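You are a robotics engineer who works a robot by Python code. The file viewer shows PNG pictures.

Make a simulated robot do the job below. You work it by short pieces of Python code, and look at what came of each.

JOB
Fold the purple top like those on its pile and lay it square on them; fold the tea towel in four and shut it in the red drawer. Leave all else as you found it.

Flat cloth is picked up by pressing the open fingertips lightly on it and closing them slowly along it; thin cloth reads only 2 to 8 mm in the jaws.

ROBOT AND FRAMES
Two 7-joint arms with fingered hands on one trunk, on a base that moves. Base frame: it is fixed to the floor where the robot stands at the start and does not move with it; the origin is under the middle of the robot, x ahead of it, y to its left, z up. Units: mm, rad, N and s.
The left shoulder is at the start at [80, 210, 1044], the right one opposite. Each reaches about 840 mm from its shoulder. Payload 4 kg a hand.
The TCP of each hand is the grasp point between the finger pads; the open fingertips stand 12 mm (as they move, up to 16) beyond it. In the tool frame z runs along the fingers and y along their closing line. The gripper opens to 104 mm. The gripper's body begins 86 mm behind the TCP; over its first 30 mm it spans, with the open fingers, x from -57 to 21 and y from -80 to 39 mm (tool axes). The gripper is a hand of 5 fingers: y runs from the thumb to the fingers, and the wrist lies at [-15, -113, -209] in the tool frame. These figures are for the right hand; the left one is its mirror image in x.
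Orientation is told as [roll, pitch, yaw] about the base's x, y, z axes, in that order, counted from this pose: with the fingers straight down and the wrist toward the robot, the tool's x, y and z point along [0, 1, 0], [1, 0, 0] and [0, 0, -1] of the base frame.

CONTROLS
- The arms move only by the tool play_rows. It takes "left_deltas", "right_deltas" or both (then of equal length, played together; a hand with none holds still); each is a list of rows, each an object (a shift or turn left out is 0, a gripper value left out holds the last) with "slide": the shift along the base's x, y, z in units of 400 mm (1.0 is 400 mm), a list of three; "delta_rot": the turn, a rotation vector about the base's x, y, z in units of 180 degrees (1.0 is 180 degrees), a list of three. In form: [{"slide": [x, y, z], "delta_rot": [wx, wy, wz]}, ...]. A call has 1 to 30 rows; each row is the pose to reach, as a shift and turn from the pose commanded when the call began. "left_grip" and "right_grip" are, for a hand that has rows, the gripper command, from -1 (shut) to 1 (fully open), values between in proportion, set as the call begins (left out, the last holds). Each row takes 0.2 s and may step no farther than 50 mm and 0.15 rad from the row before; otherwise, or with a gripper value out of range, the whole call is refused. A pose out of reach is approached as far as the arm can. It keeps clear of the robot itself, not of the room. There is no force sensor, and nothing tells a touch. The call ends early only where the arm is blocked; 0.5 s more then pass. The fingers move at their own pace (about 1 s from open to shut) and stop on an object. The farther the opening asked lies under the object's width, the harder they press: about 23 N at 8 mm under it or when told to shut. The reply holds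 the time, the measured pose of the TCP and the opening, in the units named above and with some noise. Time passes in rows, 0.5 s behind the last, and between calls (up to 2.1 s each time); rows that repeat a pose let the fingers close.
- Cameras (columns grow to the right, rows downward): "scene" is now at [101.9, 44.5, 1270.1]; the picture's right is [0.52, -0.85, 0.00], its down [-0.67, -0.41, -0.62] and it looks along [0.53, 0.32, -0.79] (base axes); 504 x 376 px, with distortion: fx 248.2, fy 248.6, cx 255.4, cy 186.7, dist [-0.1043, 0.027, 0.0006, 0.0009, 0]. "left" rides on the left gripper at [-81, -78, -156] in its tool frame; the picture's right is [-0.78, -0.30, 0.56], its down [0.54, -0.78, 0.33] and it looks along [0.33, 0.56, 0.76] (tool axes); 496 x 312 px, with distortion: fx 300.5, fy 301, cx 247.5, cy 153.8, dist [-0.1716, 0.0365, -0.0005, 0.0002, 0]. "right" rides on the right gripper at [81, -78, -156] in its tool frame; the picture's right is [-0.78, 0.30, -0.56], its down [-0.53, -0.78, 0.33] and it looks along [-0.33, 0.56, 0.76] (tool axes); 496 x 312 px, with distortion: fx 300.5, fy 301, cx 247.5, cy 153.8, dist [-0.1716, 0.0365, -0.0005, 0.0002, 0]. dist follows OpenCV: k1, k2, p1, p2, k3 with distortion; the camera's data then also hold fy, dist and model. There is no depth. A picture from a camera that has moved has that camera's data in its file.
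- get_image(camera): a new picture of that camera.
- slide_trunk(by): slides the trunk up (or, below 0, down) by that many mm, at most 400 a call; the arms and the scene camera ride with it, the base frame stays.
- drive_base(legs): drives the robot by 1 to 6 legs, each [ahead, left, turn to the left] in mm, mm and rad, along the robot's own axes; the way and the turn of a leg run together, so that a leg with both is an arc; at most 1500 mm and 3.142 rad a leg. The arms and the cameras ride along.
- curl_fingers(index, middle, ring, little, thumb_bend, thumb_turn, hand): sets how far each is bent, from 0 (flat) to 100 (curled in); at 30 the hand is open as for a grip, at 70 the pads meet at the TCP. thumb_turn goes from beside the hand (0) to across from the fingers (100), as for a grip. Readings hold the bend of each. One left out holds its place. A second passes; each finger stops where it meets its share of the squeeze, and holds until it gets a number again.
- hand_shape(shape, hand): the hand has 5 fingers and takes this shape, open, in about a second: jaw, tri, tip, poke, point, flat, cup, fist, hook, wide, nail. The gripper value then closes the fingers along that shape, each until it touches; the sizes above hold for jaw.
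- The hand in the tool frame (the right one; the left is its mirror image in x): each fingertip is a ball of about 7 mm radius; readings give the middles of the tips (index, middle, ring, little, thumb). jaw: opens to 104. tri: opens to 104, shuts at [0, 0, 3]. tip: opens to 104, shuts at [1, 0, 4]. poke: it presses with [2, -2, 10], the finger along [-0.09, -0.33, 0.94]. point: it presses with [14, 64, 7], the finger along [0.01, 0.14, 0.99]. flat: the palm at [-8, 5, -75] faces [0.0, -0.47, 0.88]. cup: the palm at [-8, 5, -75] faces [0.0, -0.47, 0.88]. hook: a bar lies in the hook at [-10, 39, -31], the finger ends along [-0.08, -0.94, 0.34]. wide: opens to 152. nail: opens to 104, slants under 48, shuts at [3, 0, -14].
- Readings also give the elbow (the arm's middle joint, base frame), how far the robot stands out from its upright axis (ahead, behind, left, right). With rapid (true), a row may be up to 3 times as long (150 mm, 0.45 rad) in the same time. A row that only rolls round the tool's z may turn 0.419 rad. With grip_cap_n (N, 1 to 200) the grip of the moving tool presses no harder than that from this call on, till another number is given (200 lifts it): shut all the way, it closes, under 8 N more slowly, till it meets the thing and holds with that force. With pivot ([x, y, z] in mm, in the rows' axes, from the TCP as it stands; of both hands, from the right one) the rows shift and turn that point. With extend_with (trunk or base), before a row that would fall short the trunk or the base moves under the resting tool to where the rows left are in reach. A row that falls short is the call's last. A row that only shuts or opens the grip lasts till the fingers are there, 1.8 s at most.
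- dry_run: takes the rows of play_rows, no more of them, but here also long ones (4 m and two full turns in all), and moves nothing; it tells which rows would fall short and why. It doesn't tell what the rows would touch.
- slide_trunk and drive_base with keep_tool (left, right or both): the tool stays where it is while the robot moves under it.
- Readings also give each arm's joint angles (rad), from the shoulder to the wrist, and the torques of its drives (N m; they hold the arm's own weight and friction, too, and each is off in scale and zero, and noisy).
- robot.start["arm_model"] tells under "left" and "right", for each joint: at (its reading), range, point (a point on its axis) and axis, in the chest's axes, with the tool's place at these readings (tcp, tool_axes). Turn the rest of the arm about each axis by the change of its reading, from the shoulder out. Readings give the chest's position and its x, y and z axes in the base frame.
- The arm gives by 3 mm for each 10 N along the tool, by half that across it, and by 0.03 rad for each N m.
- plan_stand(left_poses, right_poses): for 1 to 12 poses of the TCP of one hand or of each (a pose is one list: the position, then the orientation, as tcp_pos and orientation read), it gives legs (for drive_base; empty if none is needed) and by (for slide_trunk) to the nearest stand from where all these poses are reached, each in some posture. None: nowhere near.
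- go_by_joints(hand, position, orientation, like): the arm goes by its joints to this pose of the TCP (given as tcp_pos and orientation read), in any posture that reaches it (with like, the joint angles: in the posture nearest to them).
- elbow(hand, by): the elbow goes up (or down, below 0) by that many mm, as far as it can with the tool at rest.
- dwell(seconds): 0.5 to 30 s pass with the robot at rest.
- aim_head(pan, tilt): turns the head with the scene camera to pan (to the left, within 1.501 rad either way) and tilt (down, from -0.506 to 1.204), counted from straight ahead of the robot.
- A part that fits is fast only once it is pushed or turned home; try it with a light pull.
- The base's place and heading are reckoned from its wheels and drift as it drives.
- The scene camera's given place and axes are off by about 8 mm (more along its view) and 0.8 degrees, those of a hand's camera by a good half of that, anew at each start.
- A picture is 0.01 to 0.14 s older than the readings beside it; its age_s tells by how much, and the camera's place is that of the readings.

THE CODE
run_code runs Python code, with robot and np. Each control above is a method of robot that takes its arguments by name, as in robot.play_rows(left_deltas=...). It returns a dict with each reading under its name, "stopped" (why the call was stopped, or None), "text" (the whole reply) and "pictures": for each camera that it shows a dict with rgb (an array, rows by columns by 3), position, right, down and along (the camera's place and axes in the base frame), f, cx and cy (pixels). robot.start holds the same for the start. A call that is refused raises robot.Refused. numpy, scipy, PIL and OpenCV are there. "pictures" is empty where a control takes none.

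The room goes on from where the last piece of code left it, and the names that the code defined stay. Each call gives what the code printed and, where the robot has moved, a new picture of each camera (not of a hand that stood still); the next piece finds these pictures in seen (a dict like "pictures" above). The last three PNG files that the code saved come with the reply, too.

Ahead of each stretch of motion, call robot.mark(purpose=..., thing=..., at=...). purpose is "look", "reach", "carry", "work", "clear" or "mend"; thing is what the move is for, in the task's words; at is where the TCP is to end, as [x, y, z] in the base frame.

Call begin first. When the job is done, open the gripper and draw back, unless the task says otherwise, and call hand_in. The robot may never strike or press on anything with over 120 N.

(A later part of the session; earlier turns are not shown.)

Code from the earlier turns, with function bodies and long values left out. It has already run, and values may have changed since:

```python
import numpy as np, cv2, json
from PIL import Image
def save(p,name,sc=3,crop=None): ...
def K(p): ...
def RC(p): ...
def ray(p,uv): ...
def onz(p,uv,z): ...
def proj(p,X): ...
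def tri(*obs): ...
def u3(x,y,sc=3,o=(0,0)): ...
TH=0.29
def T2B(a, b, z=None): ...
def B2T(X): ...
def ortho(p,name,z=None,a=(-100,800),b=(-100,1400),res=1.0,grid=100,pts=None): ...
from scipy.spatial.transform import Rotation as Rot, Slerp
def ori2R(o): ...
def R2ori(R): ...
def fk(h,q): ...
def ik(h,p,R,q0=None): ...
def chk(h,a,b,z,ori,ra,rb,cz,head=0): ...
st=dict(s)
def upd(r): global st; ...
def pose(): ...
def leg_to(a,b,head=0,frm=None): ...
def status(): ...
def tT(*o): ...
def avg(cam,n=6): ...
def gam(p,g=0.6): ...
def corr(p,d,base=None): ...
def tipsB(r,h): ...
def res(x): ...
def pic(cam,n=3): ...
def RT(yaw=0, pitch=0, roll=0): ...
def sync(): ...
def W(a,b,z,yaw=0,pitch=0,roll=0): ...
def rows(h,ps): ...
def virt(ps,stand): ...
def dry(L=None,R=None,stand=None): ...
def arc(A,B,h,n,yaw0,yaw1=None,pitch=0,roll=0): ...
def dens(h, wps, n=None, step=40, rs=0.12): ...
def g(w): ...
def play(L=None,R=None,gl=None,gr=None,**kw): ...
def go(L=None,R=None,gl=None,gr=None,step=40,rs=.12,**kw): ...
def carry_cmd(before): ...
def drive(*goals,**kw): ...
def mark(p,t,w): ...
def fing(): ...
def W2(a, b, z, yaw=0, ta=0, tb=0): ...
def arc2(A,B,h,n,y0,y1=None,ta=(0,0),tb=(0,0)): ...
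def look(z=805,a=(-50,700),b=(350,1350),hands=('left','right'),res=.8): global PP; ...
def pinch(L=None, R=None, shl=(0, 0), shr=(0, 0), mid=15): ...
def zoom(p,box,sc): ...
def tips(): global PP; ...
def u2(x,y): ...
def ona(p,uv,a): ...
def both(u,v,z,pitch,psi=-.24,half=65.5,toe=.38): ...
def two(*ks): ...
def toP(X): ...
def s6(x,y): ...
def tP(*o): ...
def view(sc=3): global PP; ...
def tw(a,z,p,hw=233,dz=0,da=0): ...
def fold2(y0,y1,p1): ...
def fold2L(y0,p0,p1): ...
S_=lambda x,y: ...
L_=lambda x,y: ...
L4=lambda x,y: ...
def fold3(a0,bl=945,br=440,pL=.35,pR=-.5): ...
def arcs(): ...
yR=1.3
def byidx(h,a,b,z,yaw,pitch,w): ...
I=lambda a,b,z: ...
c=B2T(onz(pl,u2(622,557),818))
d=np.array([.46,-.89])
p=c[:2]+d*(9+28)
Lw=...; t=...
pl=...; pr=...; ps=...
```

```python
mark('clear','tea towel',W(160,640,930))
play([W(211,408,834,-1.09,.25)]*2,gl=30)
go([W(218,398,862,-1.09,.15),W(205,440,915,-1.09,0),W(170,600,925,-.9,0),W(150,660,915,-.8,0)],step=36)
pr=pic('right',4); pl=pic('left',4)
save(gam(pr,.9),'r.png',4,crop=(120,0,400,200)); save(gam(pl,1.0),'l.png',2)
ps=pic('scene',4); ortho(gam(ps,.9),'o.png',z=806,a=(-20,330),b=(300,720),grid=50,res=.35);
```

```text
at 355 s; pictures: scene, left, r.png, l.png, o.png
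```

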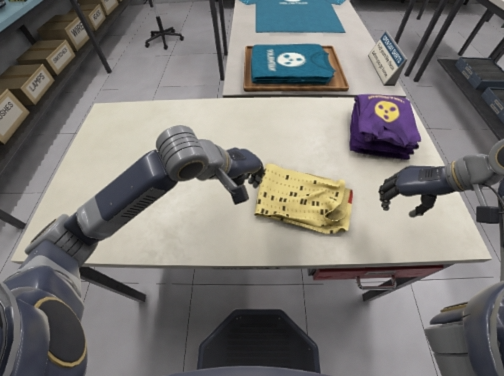

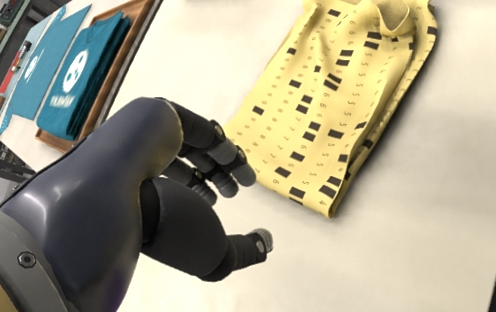

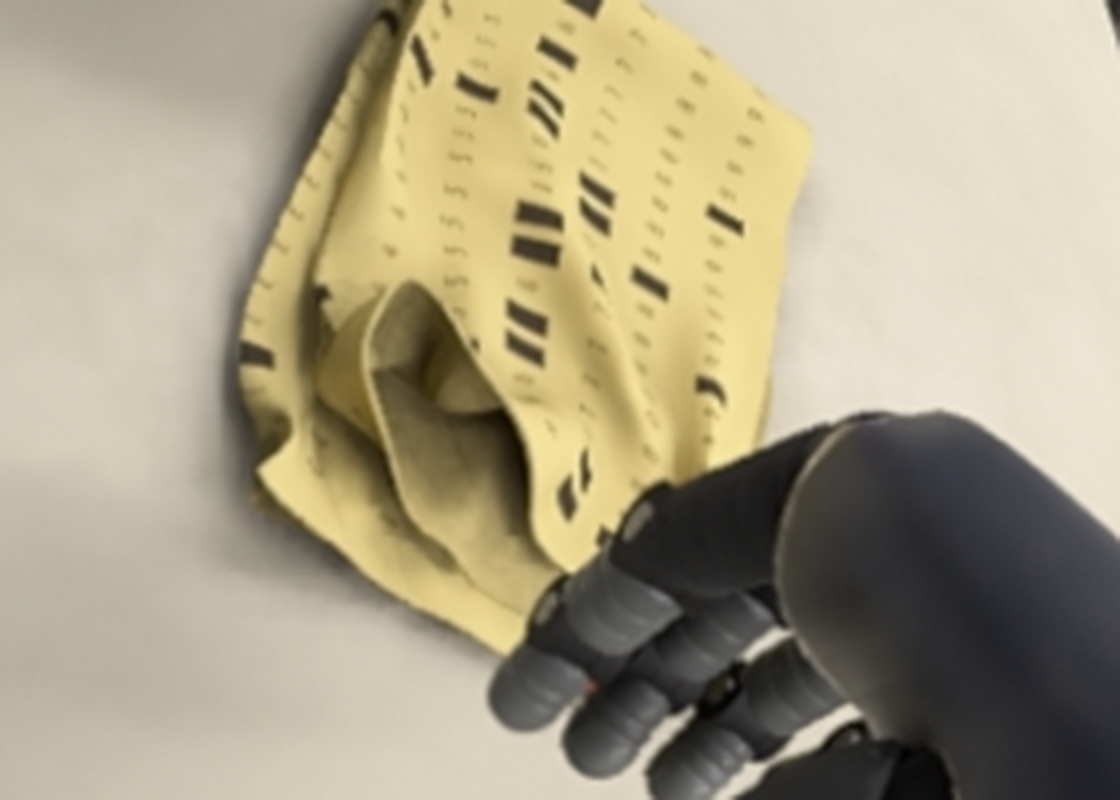

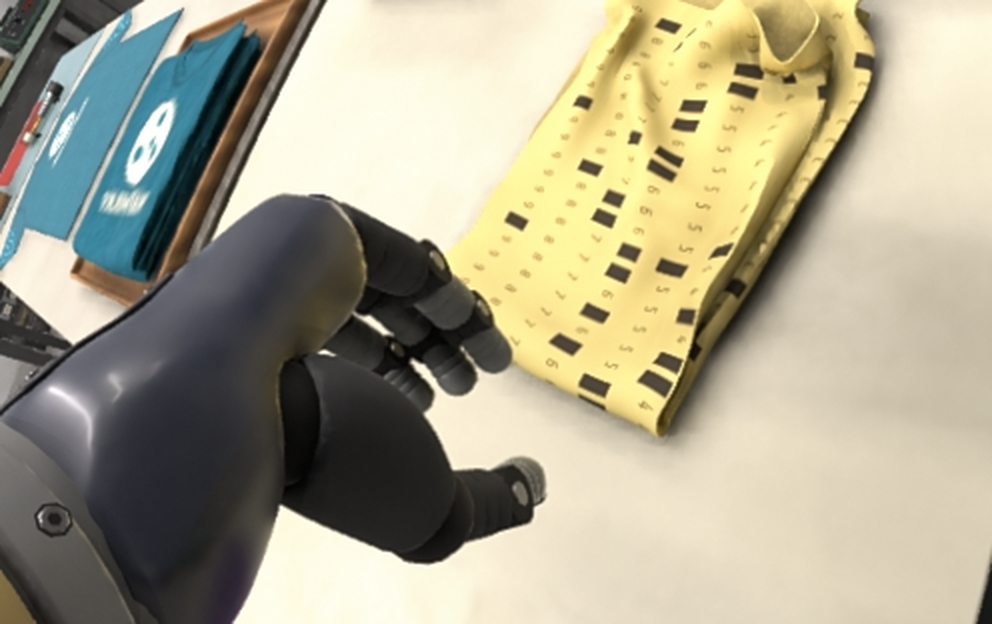

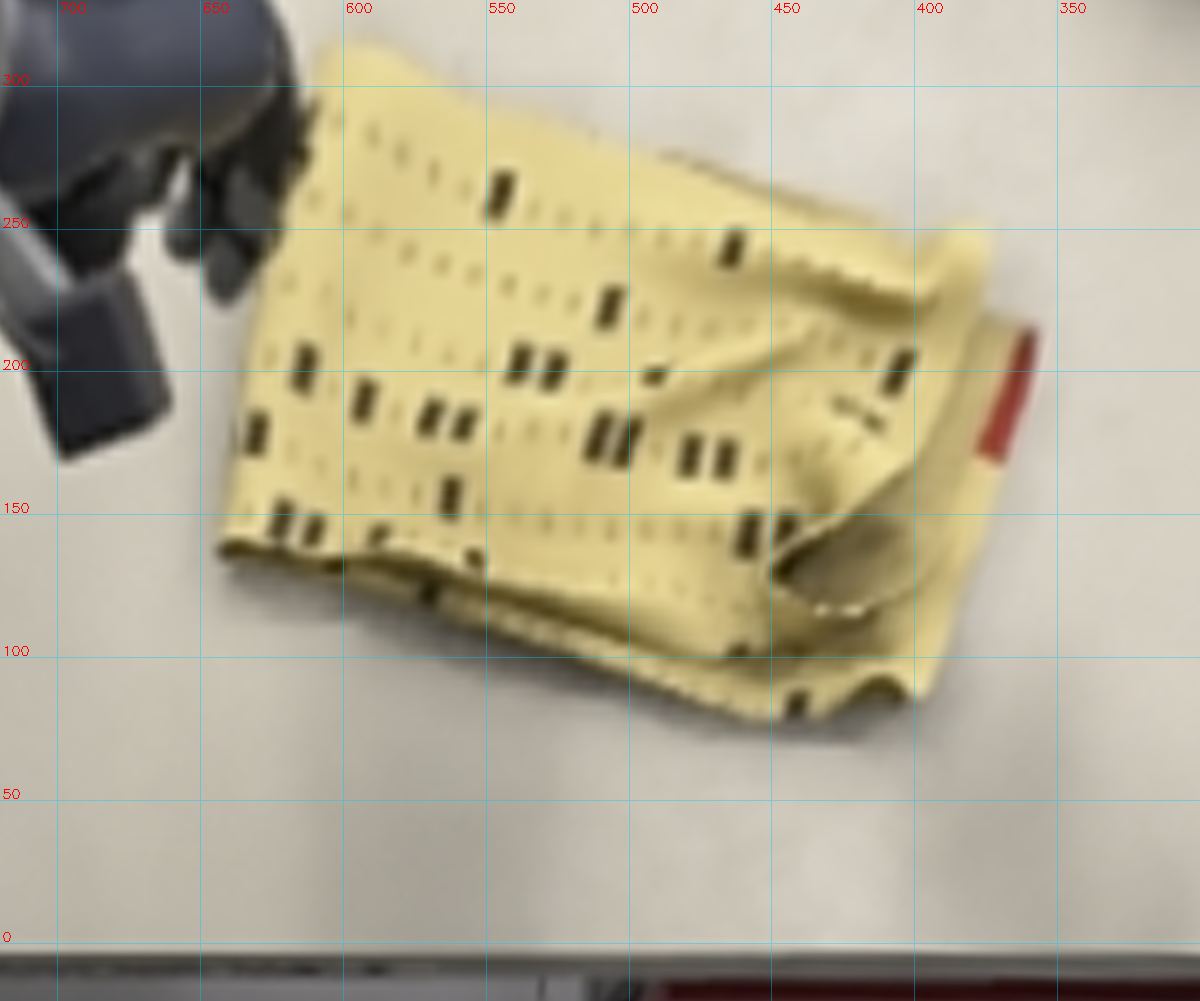

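```python
R4=lambda x,y:(120+(x+.5)/4-.5,(y+.5)/4-.5)
def osc(a,b,z=806): return tuple(proj(ps,T2B(a,b,z)[None])[0])
print('tip',tT((pl,u2(787,68)),(pr,R4(410,282))),tT((ps,osc(131,450)),(pr,R4(410,282))))
print('near',tT((pl,u2(819,22)),(pr,R4(368,365))),tT((ps,osc(117,430)),(pr,R4(368,365))))
print('kink',tT((pl,u2(822,93)),(pr,R4(322,293))))
print('L3 corner',tT((ps,osc(88,396)),(pr,R4(260,468))))
print('corner2',tT((ps,osc(138,642)),(pl,u2(662,436))))
print('p6',tT((pl,u2(692,106)),(pr,R4(535,250))))
```

```text
tip (array([115.8, 461. , 830.7]), array([0.7, 0.7])) (array([115.6, 458.8, 834.4]), array([0.8, 0.8]))
near (array([104.1, 433.1, 830.5]), array([0.1, 0.1])) (array([107.3, 436.5, 825.1]), array([0.4, 0.4]))
kink (array([ 99.9, 463. , 812.7]), array([1., 1.]))
L3 corner (array([ 79.6, 402.9, 823.3]), array([0.8, 0.8]))
corner2 (array([136.8, 642.3, 807.9]), array([0.3, 0.3]))
p6 (array([157.8, 483.6, 831.5]), array([0.5, 0.5]))
at 355 s; pictures: none, as the robot has not moved
```

```python
I=lambda a,b,z:byidx('right',a,b,z,1.25,.4,50)
Lw=[W(215,620,870,-1.15,0),W(228,590,835,-1.25,0),W(228,590,813,-1.25,0)]
Rw=[I(108,430,900),I(120,492,868),I(121,494,823)]
t=dry(Lw,Rw); print(t[:200])
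if t.startswith('every'):
    mark('mend','tea towel',I(92,402,816))
    go(Lw,Rw,gl=44,gr=50,step=22)
    fing()
    go(None,[I(114,465,822),I(104,438,820),I(97,418,817),I(93,406,816)],step=10)
    fing()
    pr=pic('right',4); pl=pic('left',4)
    save(gam(pr,.9),'r.png',2); save(gam(pl,1.0),'l.png',2)
    ps=pic('scene',4); ortho(gam(ps,.9),'o.png',z=806,a=(-20,330),b=(300,720),grid=50,res=.35);
```

```text
every row is in reach
left fingertips at the last pose, as now bent (base frame): [[610.0, 682.0, 809.0], [624.0, 692.0, 809.0], [638.0, 700.0, 813.0], [651.0, 708.0, 825.0], [590.0, 722.0, 810.0]]
ri
left 42.1 [[232.0, 562.0, 809.0], [248.0, 566.0, 810.0], [264.0, 572.0, 814.0], [278.0, 574.0, 826.0], [219.0, 619.0, 810.0]] dz 0.5 tq [0.24, 10.16, 3.92, 3.56, 0.18, 0.51, -0.17]
right 49.1 [[123.0, 497.0, 825.0], [139.0, 491.0, 824.0], [155.0, 488.0, 828.0], [172.0, 490.0, 839.0], [110.0, 438.0, 851.0]] dz 1.4 tq [-0.36, 7.86, 3.28, 2.81, 0.04, 0.49, 0.18]
left 43.0 [[232.0, 561.0, 809.0], [248.0, 566.0, 810.0], [264.0, 571.0, 814.0], [278.0, 574.0, 826.0], [219.0, 619.0, 810.0]] dz 0.5 tq [0.19, 10.69, 3.75, 3.13, 0.01, 0.37, -0.12]
right 49.2 [[94.0, 410.0, 815.0], [109.0, 404.0, 815.0], [126.0, 401.0, 818.0], [143.0, 403.0, 829.0], [80.0, 351.0, 841.0]] dz -1.1 tq [-0.45, 7.5, 2.85, 2.11, 0.15, 0.18, 0.14]
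at 360 s; pictures: scene, right, left, r.png, l.png, o.png
```

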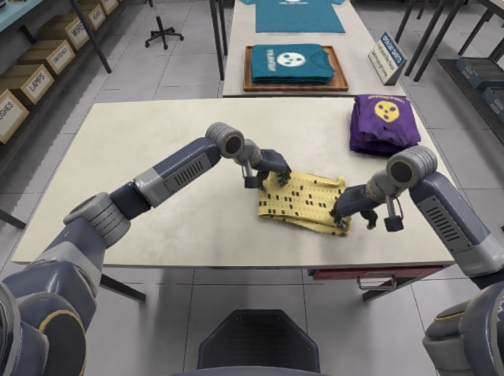

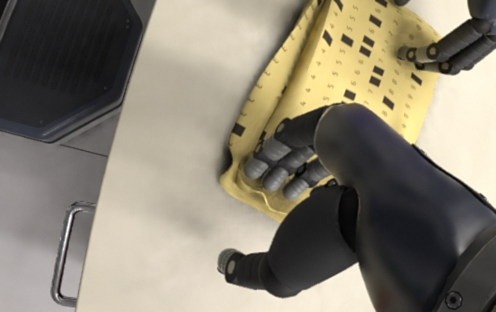

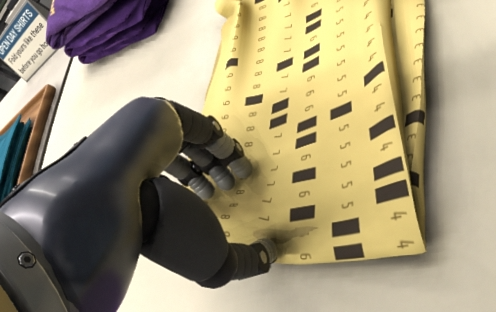

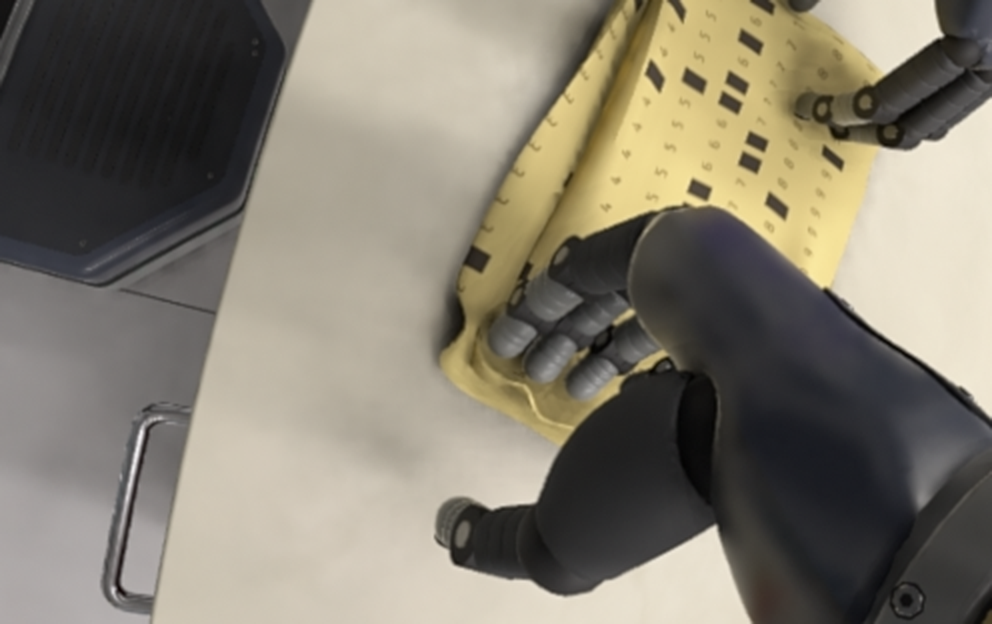

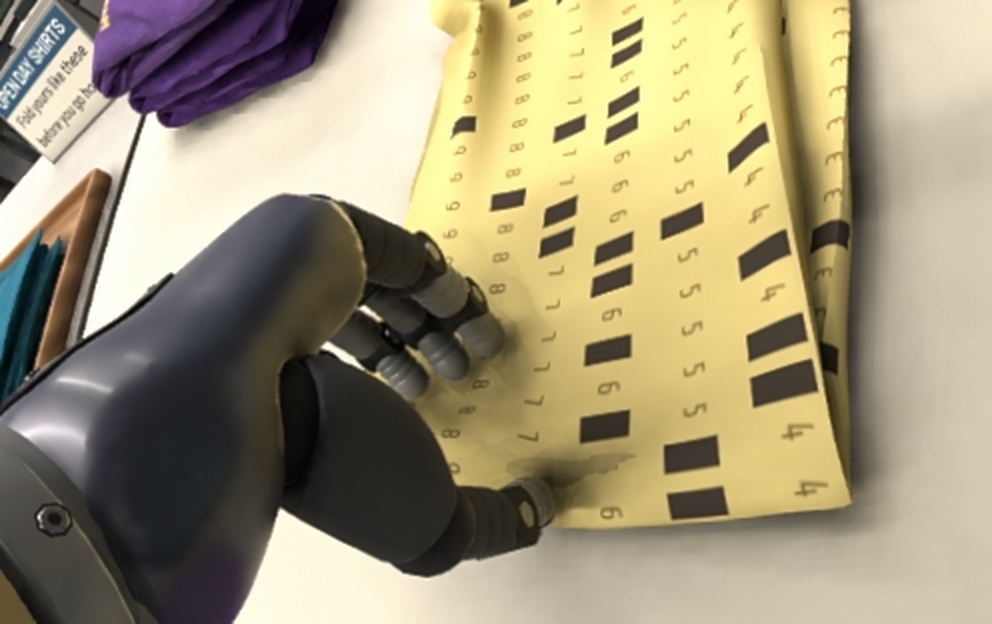

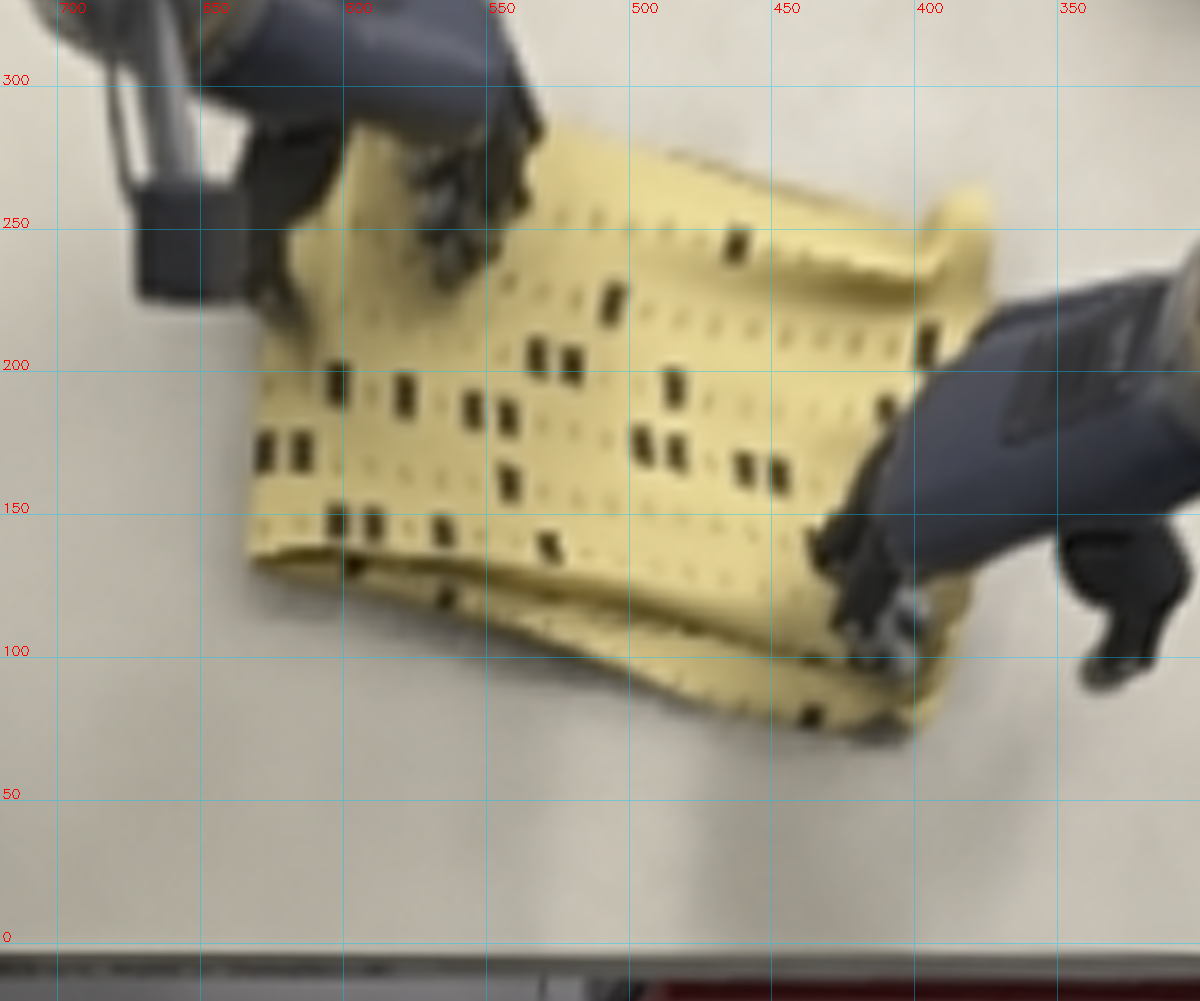

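```python
Lw=[W(200,590,811,-1.19,0),W(150,586,811,-1.08,0),W(110,582,811,-1.01,0)]
Rw=[I(92,400,840),W(70,330,890,.9,0),W(20,290,920,.5,-.3)]
t=dry(Lw,Rw); print(t[:200])
if t.startswith('every'):
    mark('carry','tea towel',Lw[-1])
    play([W(228,590,811,-1.25,0)]*2,dens('right',[I(92,402,845)],2))
    go(Lw,Rw[1:],step=22,rs=.1)
    fing()
    PP={c:pic(c) for c in ('scene','right')}
    ortho(gam(PP['scene'],.9),'o.png',z=806,a=(-60,290),b=(280,700),grid=50,res=.35)
    save(gam(PP['right'],.8),'r.png',2)
```

```text
every row is in reach
left fingertips at the last pose, as now bent (base frame): [[510.0, 638.0, 807.0], [521.0, 651.0, 807.0], [532.0, 663.0, 811.0], [543.0, 673.0, 823.0], [469.0, 682.0, 808.0]]
ri
left 43.6 [[123.0, 555.0, 810.0], [137.0, 564.0, 810.0], [151.0, 573.0, 814.0], [164.0, 579.0, 827.0], [96.0, 608.0, 810.0]] dz 3.0 tq [-0.76, 6.08, 2.4, 3.23, 0.31, -0.09, -0.15]
right 50.1 [[47.0, 312.0, 926.0], [55.0, 297.0, 926.0], [63.0, 282.0, 930.0], [68.0, 268.0, 943.0], [-5.0, 277.0, 908.0]] dz 0.3 tq [0.29, 3.75, -0.05, 3.37, 0.89, 0.6, 0.15]
at 364 s; pictures: scene, right, left, o.png, r.png
```

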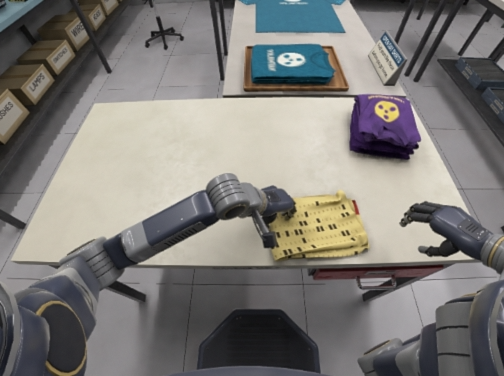

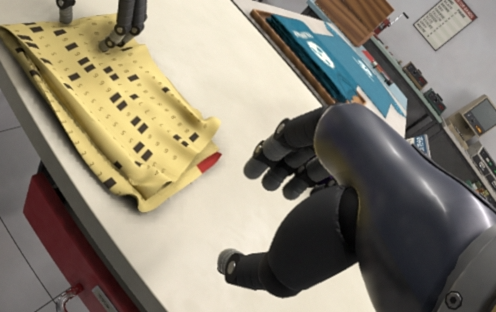

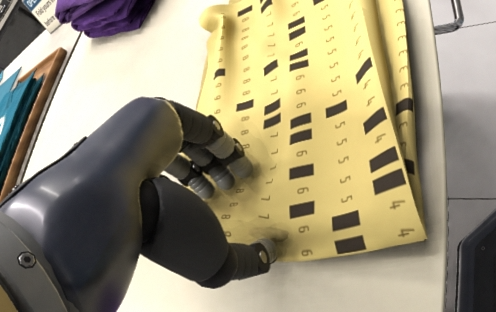

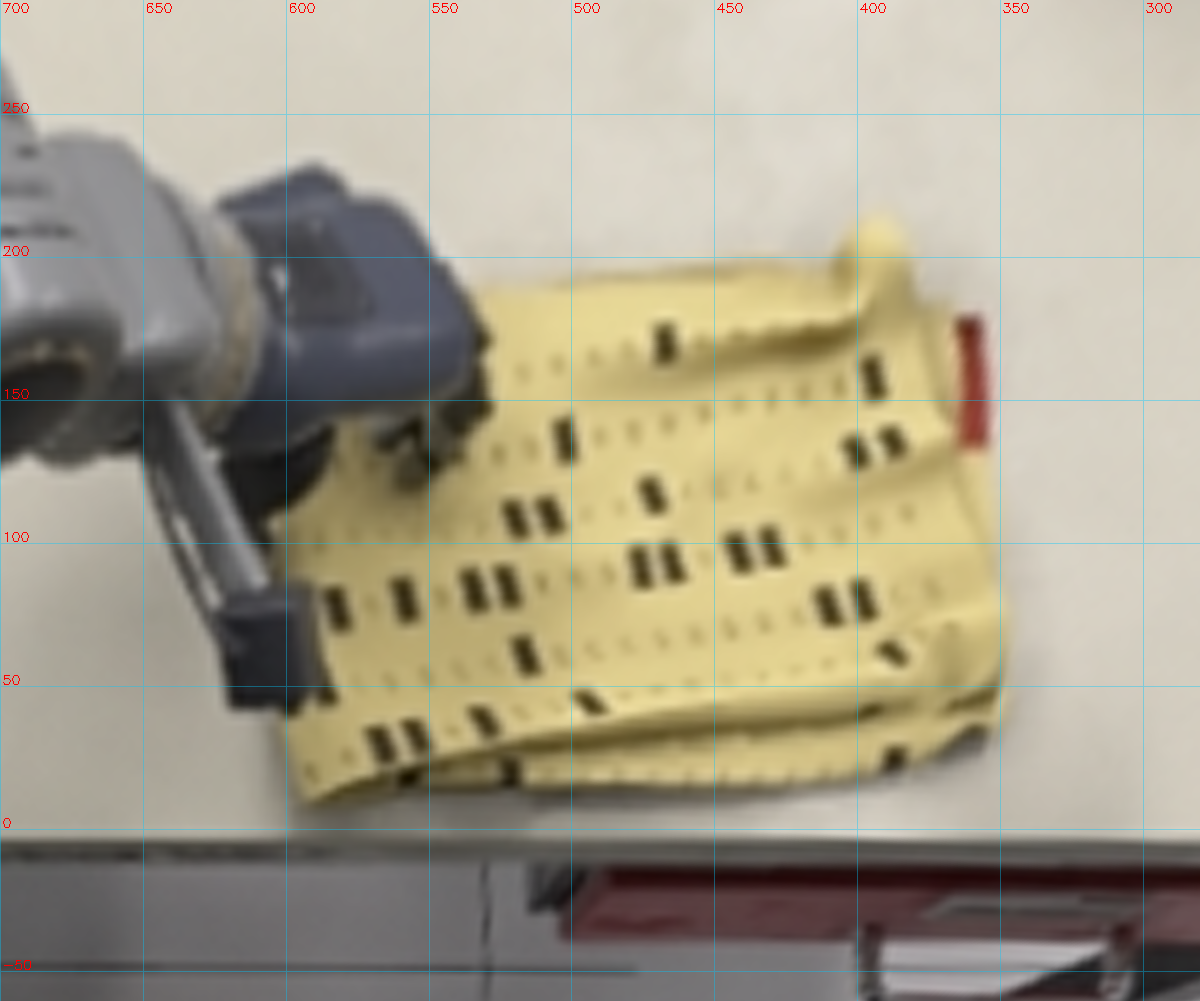

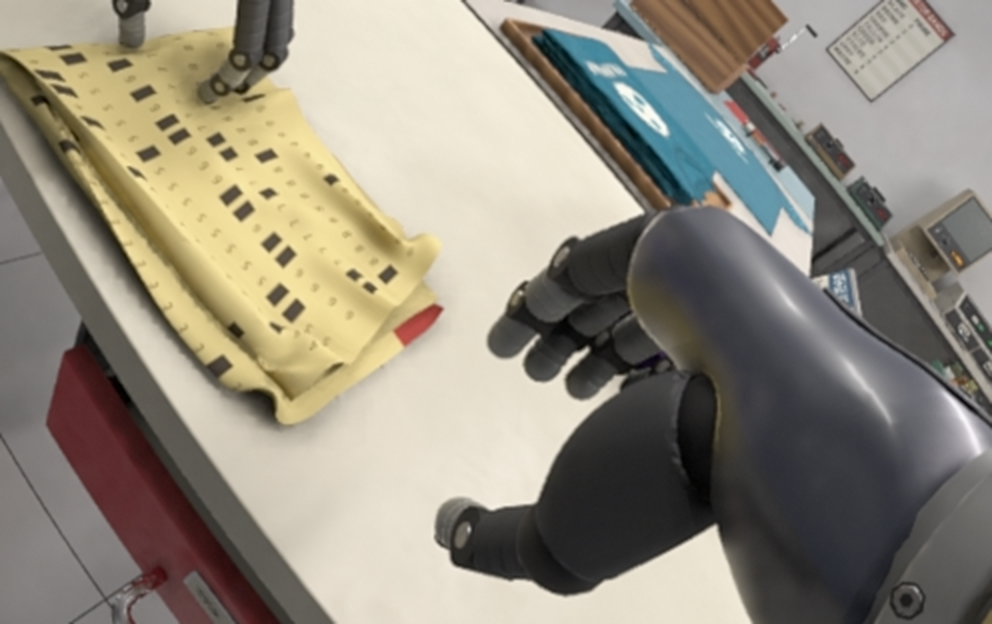

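```python
Rh=[W(-120,269,760,.2,-.9),W(-110,269,670,.1,-1.1),W(-38,269,650,0,-1.1),W(-200,269,650,0,-1.1),W(-300,269,650,0,-1.1),W(-380,269,650,0,-1.1)]
Lh=[W(-100,700,930,-.4,-.6)]*6
for stand in [(-600,520,0,1184),(-600,520,0,1100),(-600,580,0,1100),(-650,520,0,1100),(-650,480,0,1184),(-700,420,0,1120),(-600,560,-.3,1100)]:
    print(stand,[l[:230] for l in dry(Lh,Rh,stand=stand).split('\n') if 'fingertips' not in l])
print(B2T(np.zeros(3)), st['chest position'], [k for k in st])
```

```text
(-600, 520, 0, 1184) ['every row is in reach']
(-600, 520, 0, 1100) ['right hand would fall short: row 3 (row 3: joint 5 at its end (1 is at the shoulder); short by 11.0 mm and 0.017 rad; another posture of the arm reaches the last pose; with extend_with the robot looks for a place from which the ro']
(-600, 580, 0, 1100) ['every row is in reach']
(-650, 520, 0, 1100) ['every row is in reach']
(-650, 480, 0, 1184) ['right hand would fall short: row 2, 3, 4 (row 2: joint 1 at its end (1 is at the shoulder); short by 33.0 mm and 0.087 rad; another posture of the arm reaches the last pose; with extend_with the robot looks for a place from which ']
(-700, 420, 0, 1120) ['right hand would fall short: row 2, 3, 4 (row 2: joint 1 at its end (1 is at the shoulder); short by 33.0 mm and 0.087 rad; another posture of the arm reaches the last pose; with extend_with the robot looks for a place from which ']
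(-600, 560, -0.3, 1100) ['every row is in reach']
[-549.53917949   88.85206922    0.        ] [100.1, 602.8, 1183.3] ['stopped', 'text', 'time', 'left_tcp_pos', 'left_orientation', 'left_width', 'left_shape', 'left_bend', 'left_fingertips', 'left_joint angles', 'left_joint torques', 'left_elbow', 'right_tcp_pos', 'right_orientation', 'right_width', 'right_shape', 'right_bend', 'right_fingertips', 'right_joint angles', 'right_joint torques', 'right_elbow', 'trunk travel left (down, up)', 'robot x, y, heading', 'stands out', 'chest position', 'chest axes', 'head pan, tilt', 'pictures', 'arm_model', "left joints allow a turn about the tool's z of", "right joints allow a turn about the tool's z of", 'taken']
at 364 s; pictures: scene
```

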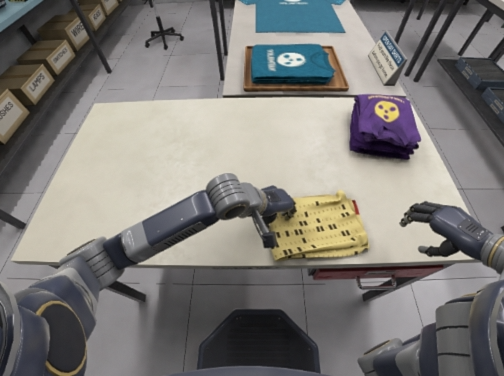

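```python
mark('clear','tea towel',W(130,720,920))
go([W(110,584,845,-1.0,0),W(135,720,925,-.45,-.6)],step=36,rs=.13)
mark('reach','red drawer',W(-38,269,650))
drive((-600,520,0))
status()
PP={c:pic(c,6) for c in ('scene','left','right')}
save(gam(PP['scene'],.7),'a.png',3); save(gam(PP['right'],.7),'r.png',2); save(gam(PP['left'],.7),'l.png',2)
```

```text
t 368.5 robot [-600.012  519.466    0.001] chest z 1183.6 out [469.0, 270.0, 482.0, 498.0]
left [-180.7  605.6  924.8] [ 0.002 -0.597 -0.444] w 43.8 elb [-561.  928.  960.] q [ 1.69  0.7  -2.27  2.28 -0.1  -0.62  0.65]
right [-291.7  175.2  919.7] [-0.002 -0.298  0.513] w 50.1 elb [-542.  276.  884.] q [ 1.86  0.18 -0.69  2.1   1.21 -1.96 -1.02]
at 369 s; pictures: scene, right, left, a.png, r.png, l.png
```

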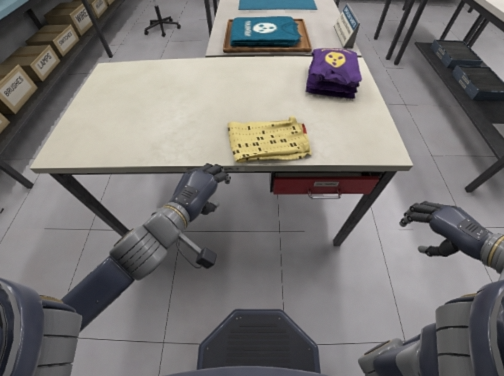

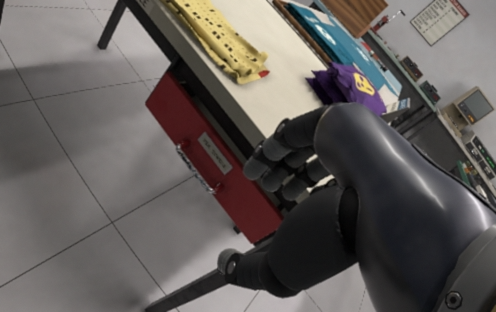

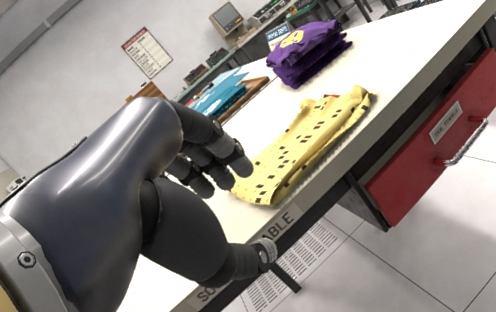

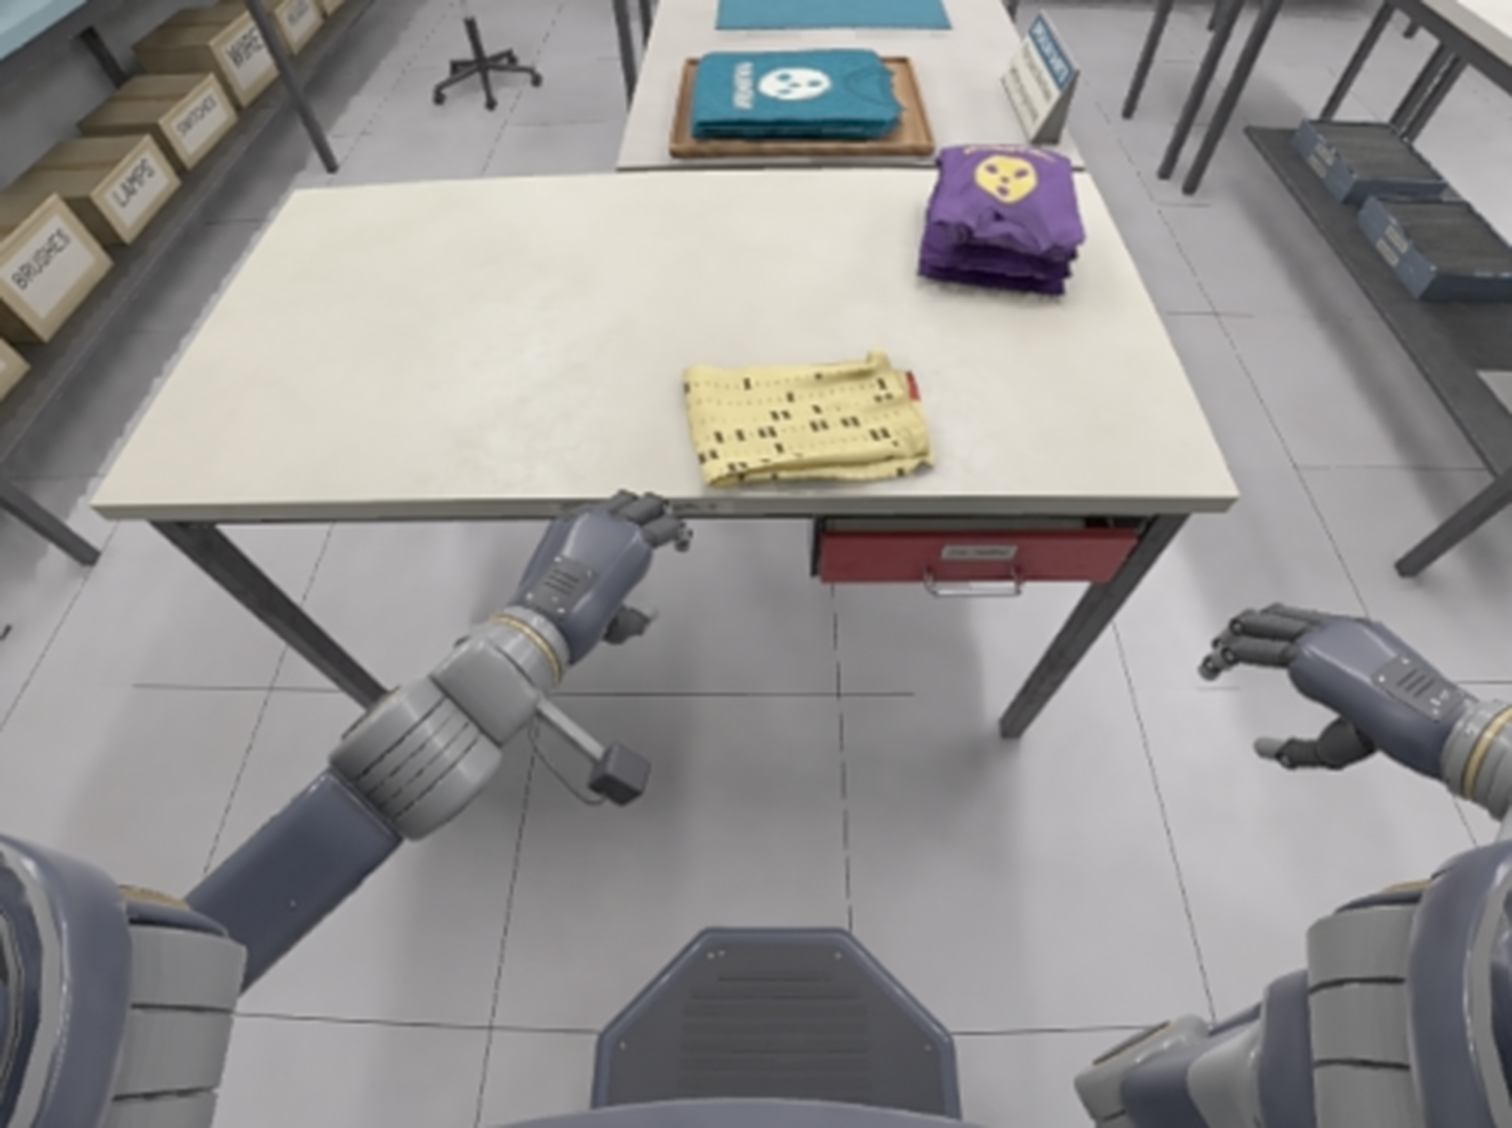

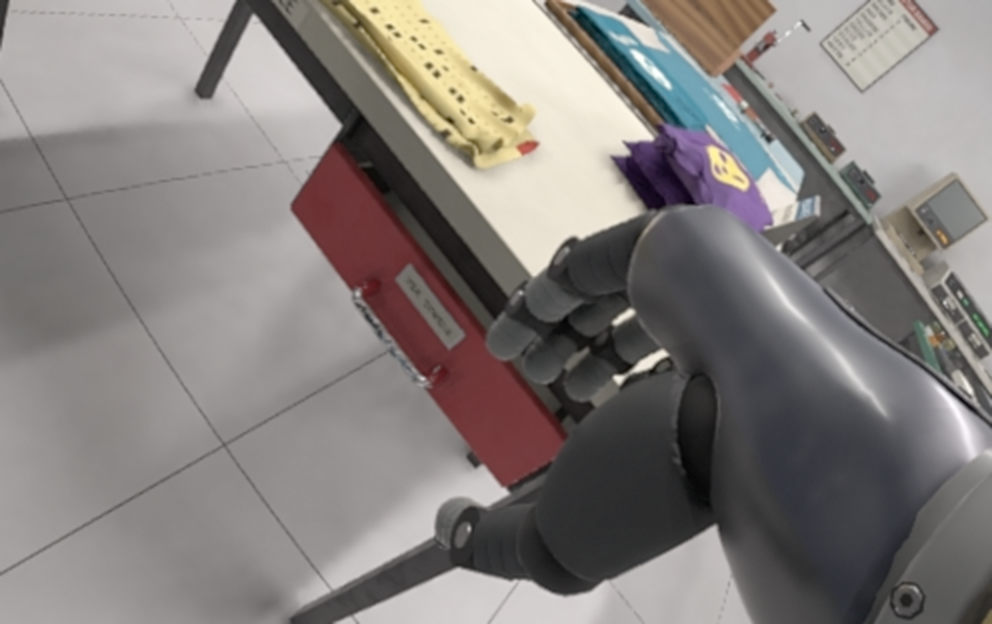

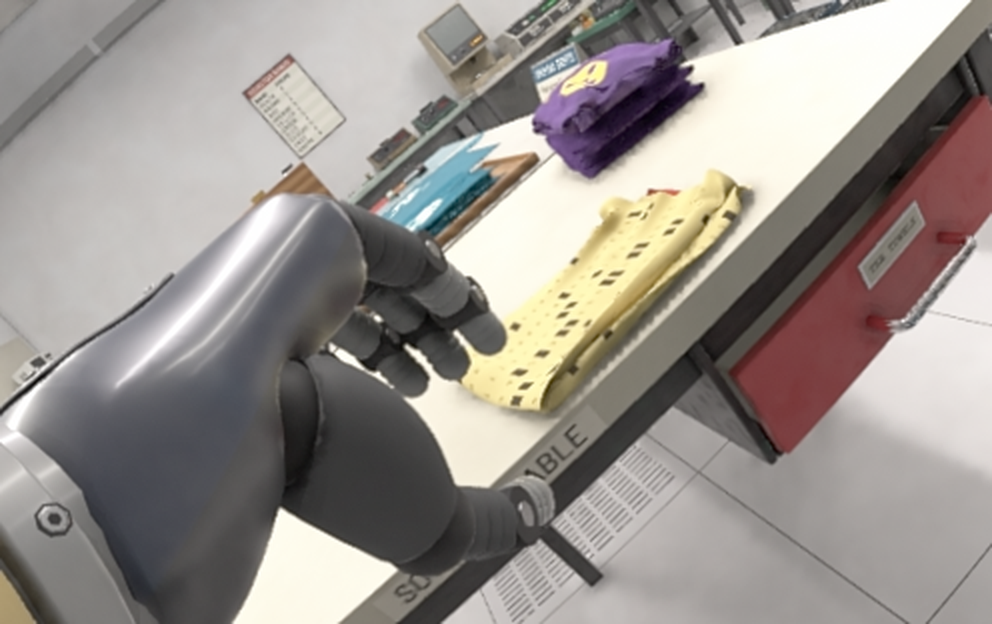

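```python
ps,pl,pr=PP['scene'],PP['left'],PP['right']
Image.fromarray(np.hstack([zoom(ps,(300,175,350,205),10),zoom(pl,(426,105,496,175),5)[:300],zoom(pr,(165,135,235,205),5)[:300]])).save('a.png')
print('bar L',tT((ps,u3(931,593)),(pl,u2(905,326)),(pr,u2(356,300))))
print('bar R',tT((ps,u3(1016,593)),(pl,u2(971,245)),(pr,u2(420,383))))
print('foot L',tT((ps,u3(929,569)),(pl,u2(874,322)),(pr,u2(375,286))))
print('foot R',tT((ps,u3(1018,569)),(pl,u2(942,237)),(pr,u2(440,370))))
print('BL',tT((ps,u3(822,582)),(pl,u2(783,455)),(pr,u2(291,208))))
print('TL',tT((ps,u3(822,535)),(pl,u2(735,378)),(pr,u2(335,146))))
print('BR',tT((ps,u3(1107,583)),(pr,u2(503,486))))
print('corner towel',tT((ps,u3(712,485)),(pl,u2(545,409))))
```

```text
bar L (array([-29.5, 327.6, 647.9]), array([2.6, 2.4, 1.4]))
bar R (array([-30.9, 226.2, 649.3]), array([1.7, 1.7, 0.7]))
foot L (array([  0.6, 330.3, 650.5]), array([1.3, 0.7, 0.7]))
foot R (array([ -2.1, 223.3, 654.6]), array([2.7, 1.4, 1.8]))
BL (array([  5.4, 461. , 617.8]), array([3.4, 3.3, 0.8]))
TL (array([  9. , 461.3, 711.7]), array([1.3, 0.9, 0.5]))
BR (array([ -3.2,  96.9, 624.2]), array([0.6, 0.6]))
corner towel (array([  2.5, 583.5, 811.3]), array([1.3, 1.3]))
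at 369 s; pictures: a.png
```

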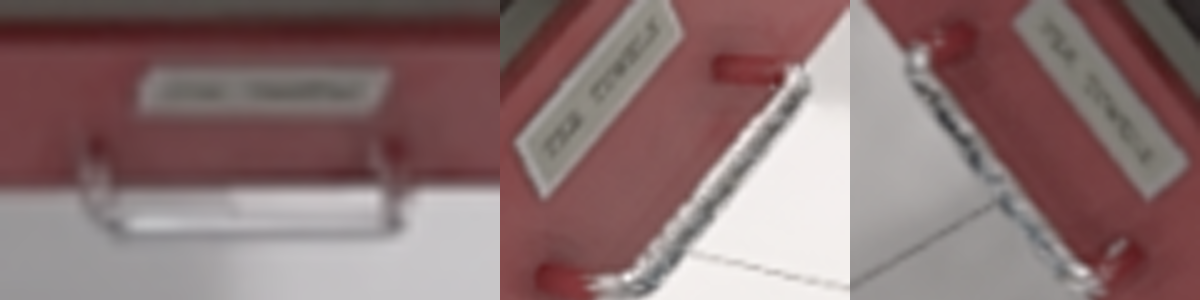

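```python
Rw=[W(-210,240,800,.3,-.7),W(-130,285,705,.08,-1.05),W(-78,292,673,0,-1.1)]
t=dry(None,Rw+[W(-28,292,648,0,-1.1),W(-200,292,648,0,-1.1),W(-370,292,648,0,-1.1)]); print(t[:300])
if t.startswith('every'):
    go(None,Rw,gr=34,step=42,rs=.13)
    status(); fing()
    pr2=pic('right',6); save(gam(pr2,.7),'r.png',3)
```

```text
right hand would fall short: row 3, 4, 5 (row 3: joint 1 at its end (1 is at the shoulder); short by 9.0 mm and 0.017 rad; another posture of the arm reaches the last pose; with extend_with the robot looks for a place from which the rows are in reach)
right fingertips at the last pose, as now bent (
at 369 s; pictures: scene
```

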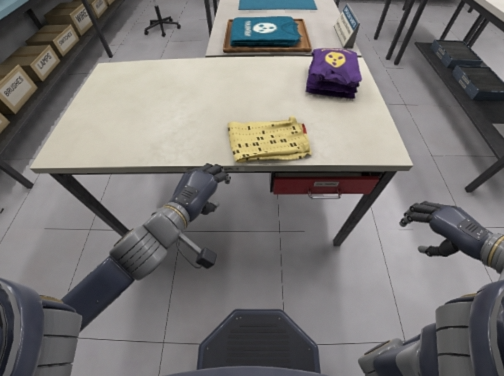

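```python
for name,mid in [('a',[W(-200,260,900,.1,-.8),W(-130,285,760,0,-1.1)]),('b',[W(-140,200,880,.3,-.5),W(-110,270,740,.1,-1.0)]),('c',[W(-210,240,800,.3,-.7),W(-130,285,705,.08,-1.05)])]:
  for y,p,b in [(0,-1.1,292),(.1,-1.1,288),(0,-.95,288),(0,-1.25,288)]:
    Rw=mid+[W(-78,b,673,y,p),W(-28,b,648,y,p),W(-200,b,648,y,p),W(-370,b,648,y,p)]
    print(name,y,p,dry(None,Rw).split('\n')[0][:170])
```

```text
a 0 -1.1 right hand would fall short: row 3, 4, 5 (row 3: joint 1 at its end (1 is at the shoulder); short by 10.0 mm and 0.0 rad; another posture of the arm reaches the last pose
a 0.1 -1.1 right hand would fall short: row 3 (row 3: joint 5 at its end (1 is at the shoulder); short by 7.0 mm and 0.0 rad; another posture of the arm reaches the last pose; with 
a 0 -0.95 right hand would fall short: row 4, 5 (row 4: joint 1 at its end (1 is at the shoulder); short by 43.0 mm and 0.0 rad; another posture of the arm reaches the last pose; w
a 0 -1.25 right hand would fall short: row 3, 4, 5 (row 3: joint 1 at its end (1 is at the shoulder); short by 30.0 mm and 0.052 rad; another posture of the arm reaches the last po
b 0 -1.1 right hand would fall short: row 3, 4, 5 (row 3: joint 1 at its end (1 is at the shoulder); short by 10.0 mm and 0.017 rad; another posture of the arm reaches the last po
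b 0.1 -1.1 right hand would fall short: row 3 (row 3: joint 5 at its end (1 is at the shoulder); short by 6.0 mm and 0.0 rad; another posture of the arm reaches the last pose; with 
b 0 -0.95 right hand would fall short: row 4, 5 (row 4: joint 1 at its end (1 is at the shoulder); short by 45.0 mm and 0.0 rad; another posture of the arm reaches the last pose; w
b 0 -1.25 right hand would fall short: row 3, 4, 5, 6 (row 3: joint 1, 5 at its end (1 is at the shoulder); short by 27.0 mm and 0.087 rad; another posture of the arm reaches the l
c 0 -1.1 right hand would fall short: row 3, 4, 5 (row 3: joint 1 at its end (1 is at the shoulder); short by 9.0 mm and 0.017 rad; another posture of the arm reaches the last pos
c 0.1 -1.1 right hand would fall short: row 3 (row 3: joint 5 at its end (1 is at the shoulder); short by 6.0 mm and 0.0 rad; another posture of the arm reaches the last pose; with 
c 0 -0.95 right hand would fall short: row 4, 5 (row 4: joint 1 at its end (1 is at the shoulder); short by 44.0 mm and 0.0 rad; another posture of the arm reaches the last pose; w
c 0 -1.25 right hand would fall short: row 3, 4, 5, 6 (row 3: the arm can't take that pose from this posture; short by 27.0 mm and 0.087 rad; another posture of the arm reaches the
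at 369 s; pictures: scene
```

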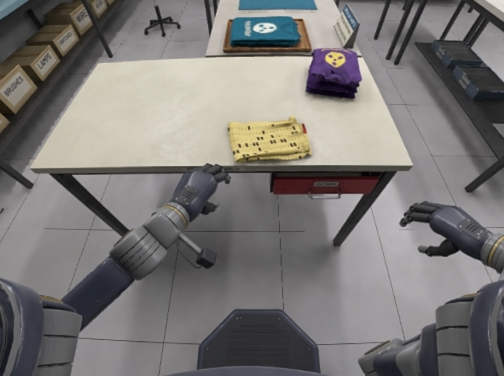

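```python
from scipy.optimize import least_squares
AM=robot.start['arm_model']
def fk(h,q):
    m=AM[h]; R=np.eye(3); t=np.zeros(3); pts=[]
    for i in range(7):
        p=np.array(m['point'][i]); ax=np.array(m['axis'][i]); ax=ax/np.linalg.norm(ax)
        pts.append(R@p+t)
        Ri=Rot.from_rotvec(ax*(q[i]-m['at'][i])).as_matrix()
        t=t+R@(p-Ri@p); R=R@Ri
    return R@np.array(m['tcp'])+t, R@np.array(m['tool_axes']).T, pts
def chest(stand=None):
    if stand is None: return np.array(st['chest position']), np.array(st['chest axes']).T
    p=T2B(stand[0],stand[1],stand[3]); return p, Rot.from_euler('z',TH+stand[2]).as_matrix()
c,Rc=chest()
for h in('left','right'):
    p,Rm,pts=fk(h,st[h+'_joint angles']); print((c+Rc@p).round(),st[h+'_tcp_pos'],np.abs(Rc@Rm-ori2R(st[h+'_orientation'])).max().round(3))
print(B2T(c).round())
def ik(h,pose,q0,stand=None,w=.02,qref=None):
    c,Rc=chest(stand); lo,hi=np.array(AM[h]['range']).T; qref=q0 if qref is None else qref
    def f(q):
        p,Rm,_=fk(h,q); return np.r_[(c+Rc@p-pose[0])/100,Rot.from_matrix(Rc@Rm@pose[1].T).as_rotvec(),w*(q-qref)]
    r=least_squares(f,np.clip(q0,lo+.03,hi-.03),bounds=(lo+.02,hi-.02)); e=f(r.x)
    return r.x,np.linalg.norm(e[:3])*100,np.linalg.norm(e[3:6]),B2T(c+Rc@fk(h,r.x)[2][3])
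qn=np.array([0,.3,0,1.2,0,-.3,0])
for a,z in[(-78,673),(-28,648),(-200,648),(-370,648)]:
    q,e1,e2,el=ik('right',W(a,292,z,0,-1.1),qn); print(a,q.round(2),round(e1,1),round(e2,3),el.round())
```

```text
[206. 597. 924.] [205.7, 600.6, 924.8] 0.005
[222. 154. 920.] [222.4, 156.5, 919.7] 0.003
[-596.  518. 1184.]
-78 [ 0.11  0.05  0.05  0.66 -0.18  1.05  0.11] 0.0 0.002 [-523.  308.  883.]
-28 [ 0.13  0.38 -0.06  0.11 -0.07  1.25  0.06] 0.2 0.005 [-425.  294.  898.]
-200 [-0.05 -0.21  0.18  0.72 -0.12  1.24  0.1 ] 0.0 0.002 [-599.  306.  894.]
-370 [ 1.16 -0.32  0.52  0.7   1.63 -1.91 -2.71] 0.0 0.002 [-553.  413.  904.]
at 369 s; pictures: none, as the robot has not moved
```

```python
for cz in (1120,1090):
    S=(-596,518,0,cz); q=qn.copy()
    for a,z in[(-130,700),(-78,673),(-28,648),(-100,648),(-200,648),(-280,648),(-330,648),(-380,648)]:
        q,e1,e2,el=ik('right',W(a,292,z,0,-1.1),q,S); print(cz,a,q.round(2),round(e1,1),round(e2,3),el.round())
print(st['trunk travel left (down, up)'])
```

```text
1120 -130 [-0.06 -0.31  0.14  1.3  -0.1   0.76  0.13] 0.0 0.001 [-629.  303.  841.]
1120 -78 [-0.06 -0.11  0.17  1.06 -0.14  0.8   0.14] 0.0 0.0 [-570.  307.  824.]
1120 -28 [-0.02  0.1   0.18  0.77 -0.2   0.88  0.14] 0.0 0.0 [-506.  311.  820.]
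1120 -100 [-0.02 -0.12  0.14  0.97 -0.15  0.9   0.13] 0.0 0.0 [-574.  309.  825.]
1120 -200 [ 0.   -0.4   0.12  1.13 -0.12  1.02  0.12] 0.0 0.0 [-652.  310.  851.]
1120 -280 [ 0.02 -0.58  0.12  1.16 -0.11  1.17  0.12] 0.0 0.0 [-698.  312.  880.]
1120 -330 [ 0.02 -0.68  0.12  1.15 -0.1   1.28  0.12] 0.0 0.0 [-721.  314.  898.]
1120 -380 [ 0.02 -0.76  0.13  1.11 -0.1   1.4   0.12] 0.0 0.0 [-738.  314.  915.]
1090 -130 [-0.07 -0.36  0.15  1.44 -0.09  0.67  0.13] 0.0 0.001 [-642.  301.  816.]
1090 -78 [-0.08 -0.16  0.17  1.21 -0.13  0.7   0.14] 0.0 0.0 [-585.  305.  797.]
1090 -28 [-0.05  0.04  0.19  0.95 -0.19  0.76  0.15] 0.0 0.0 [-526.  310.  789.]
1090 -100 [-0.04 -0.19  0.15  1.14 -0.13  0.8   0.13] 0.0 0.0 [-593.  307.  799.]
1090 -200 [-0.01 -0.47  0.11  1.29 -0.1   0.93  0.13] 0.0 0.0 [-670.  308.  831.]
1090 -280 [ 0.01 -0.66  0.11  1.32 -0.09  1.09  0.12] 0.0 0.0 [-717.  310.  865.]
1090 -330 [ 0.01 -0.76  0.11  1.31 -0.09  1.21  0.12] 0.0 0.0 [-739.  312.  886.]
1090 -380 [ 0.02 -0.85  0.12  1.27 -0.08  1.33  0.12] 0.0 0.0 [-756.  313.  906.]
[-559.0, 281.0]
at 369 s; pictures: none, as the robot has not moved
```

```python
S=(-596,518,0,1119)
tg=W(-190,285,715,.05,-1.05)
qg,e1,e2,el=ik('right',tg,np.array([0,-.4,.14,1.4,-.1,.7,.13]),S); print(qg.round(2),e1,e2)
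q0=np.array(st['right_joint angles']); c,Rc=chest(S)
for t in np.linspace(0,1,9):
    p,Rm,pts=fk('right',q0+(qg-q0)*t); print(B2T(c+Rc@p).round(),B2T(c+Rc@pts[3]).round(),B2T(c+Rc@pts[5]).round())
```

```text
[-0.11 -0.53  0.21  1.5  -0.16  0.73  0.24] 0.004929251966015466 0.00019223146625310257
[-292.  172.  856.] [-540.  274.  821.] [-435.   77. 1022.]
[-221.  157.  842.] [-529.  297.  819.] [-396.   87.  989.]
[-171.  146.  813.] [-530.  322.  819.] [-362.  110.  950.]
[-141.  142.  774.] [-543.  344.  822.] [-338.  142.  909.]
[-131.  145.  736.] [-567.  359.  827.] [-328.  180.  865.]
[-133.  157.  711.] [-598.  362.  835.] [-335.  217.  823.]
[-142.  182.  701.] [-631.  352.  844.] [-356.  247.  783.]
[-158.  225.  706.] [-662.  328.  856.] [-389.  262.  748.]
[-190.  285.  715.] [-686.  292.  870.] [-427.  258.  721.]
at 369 s; pictures: none, as the robot has not moved
```

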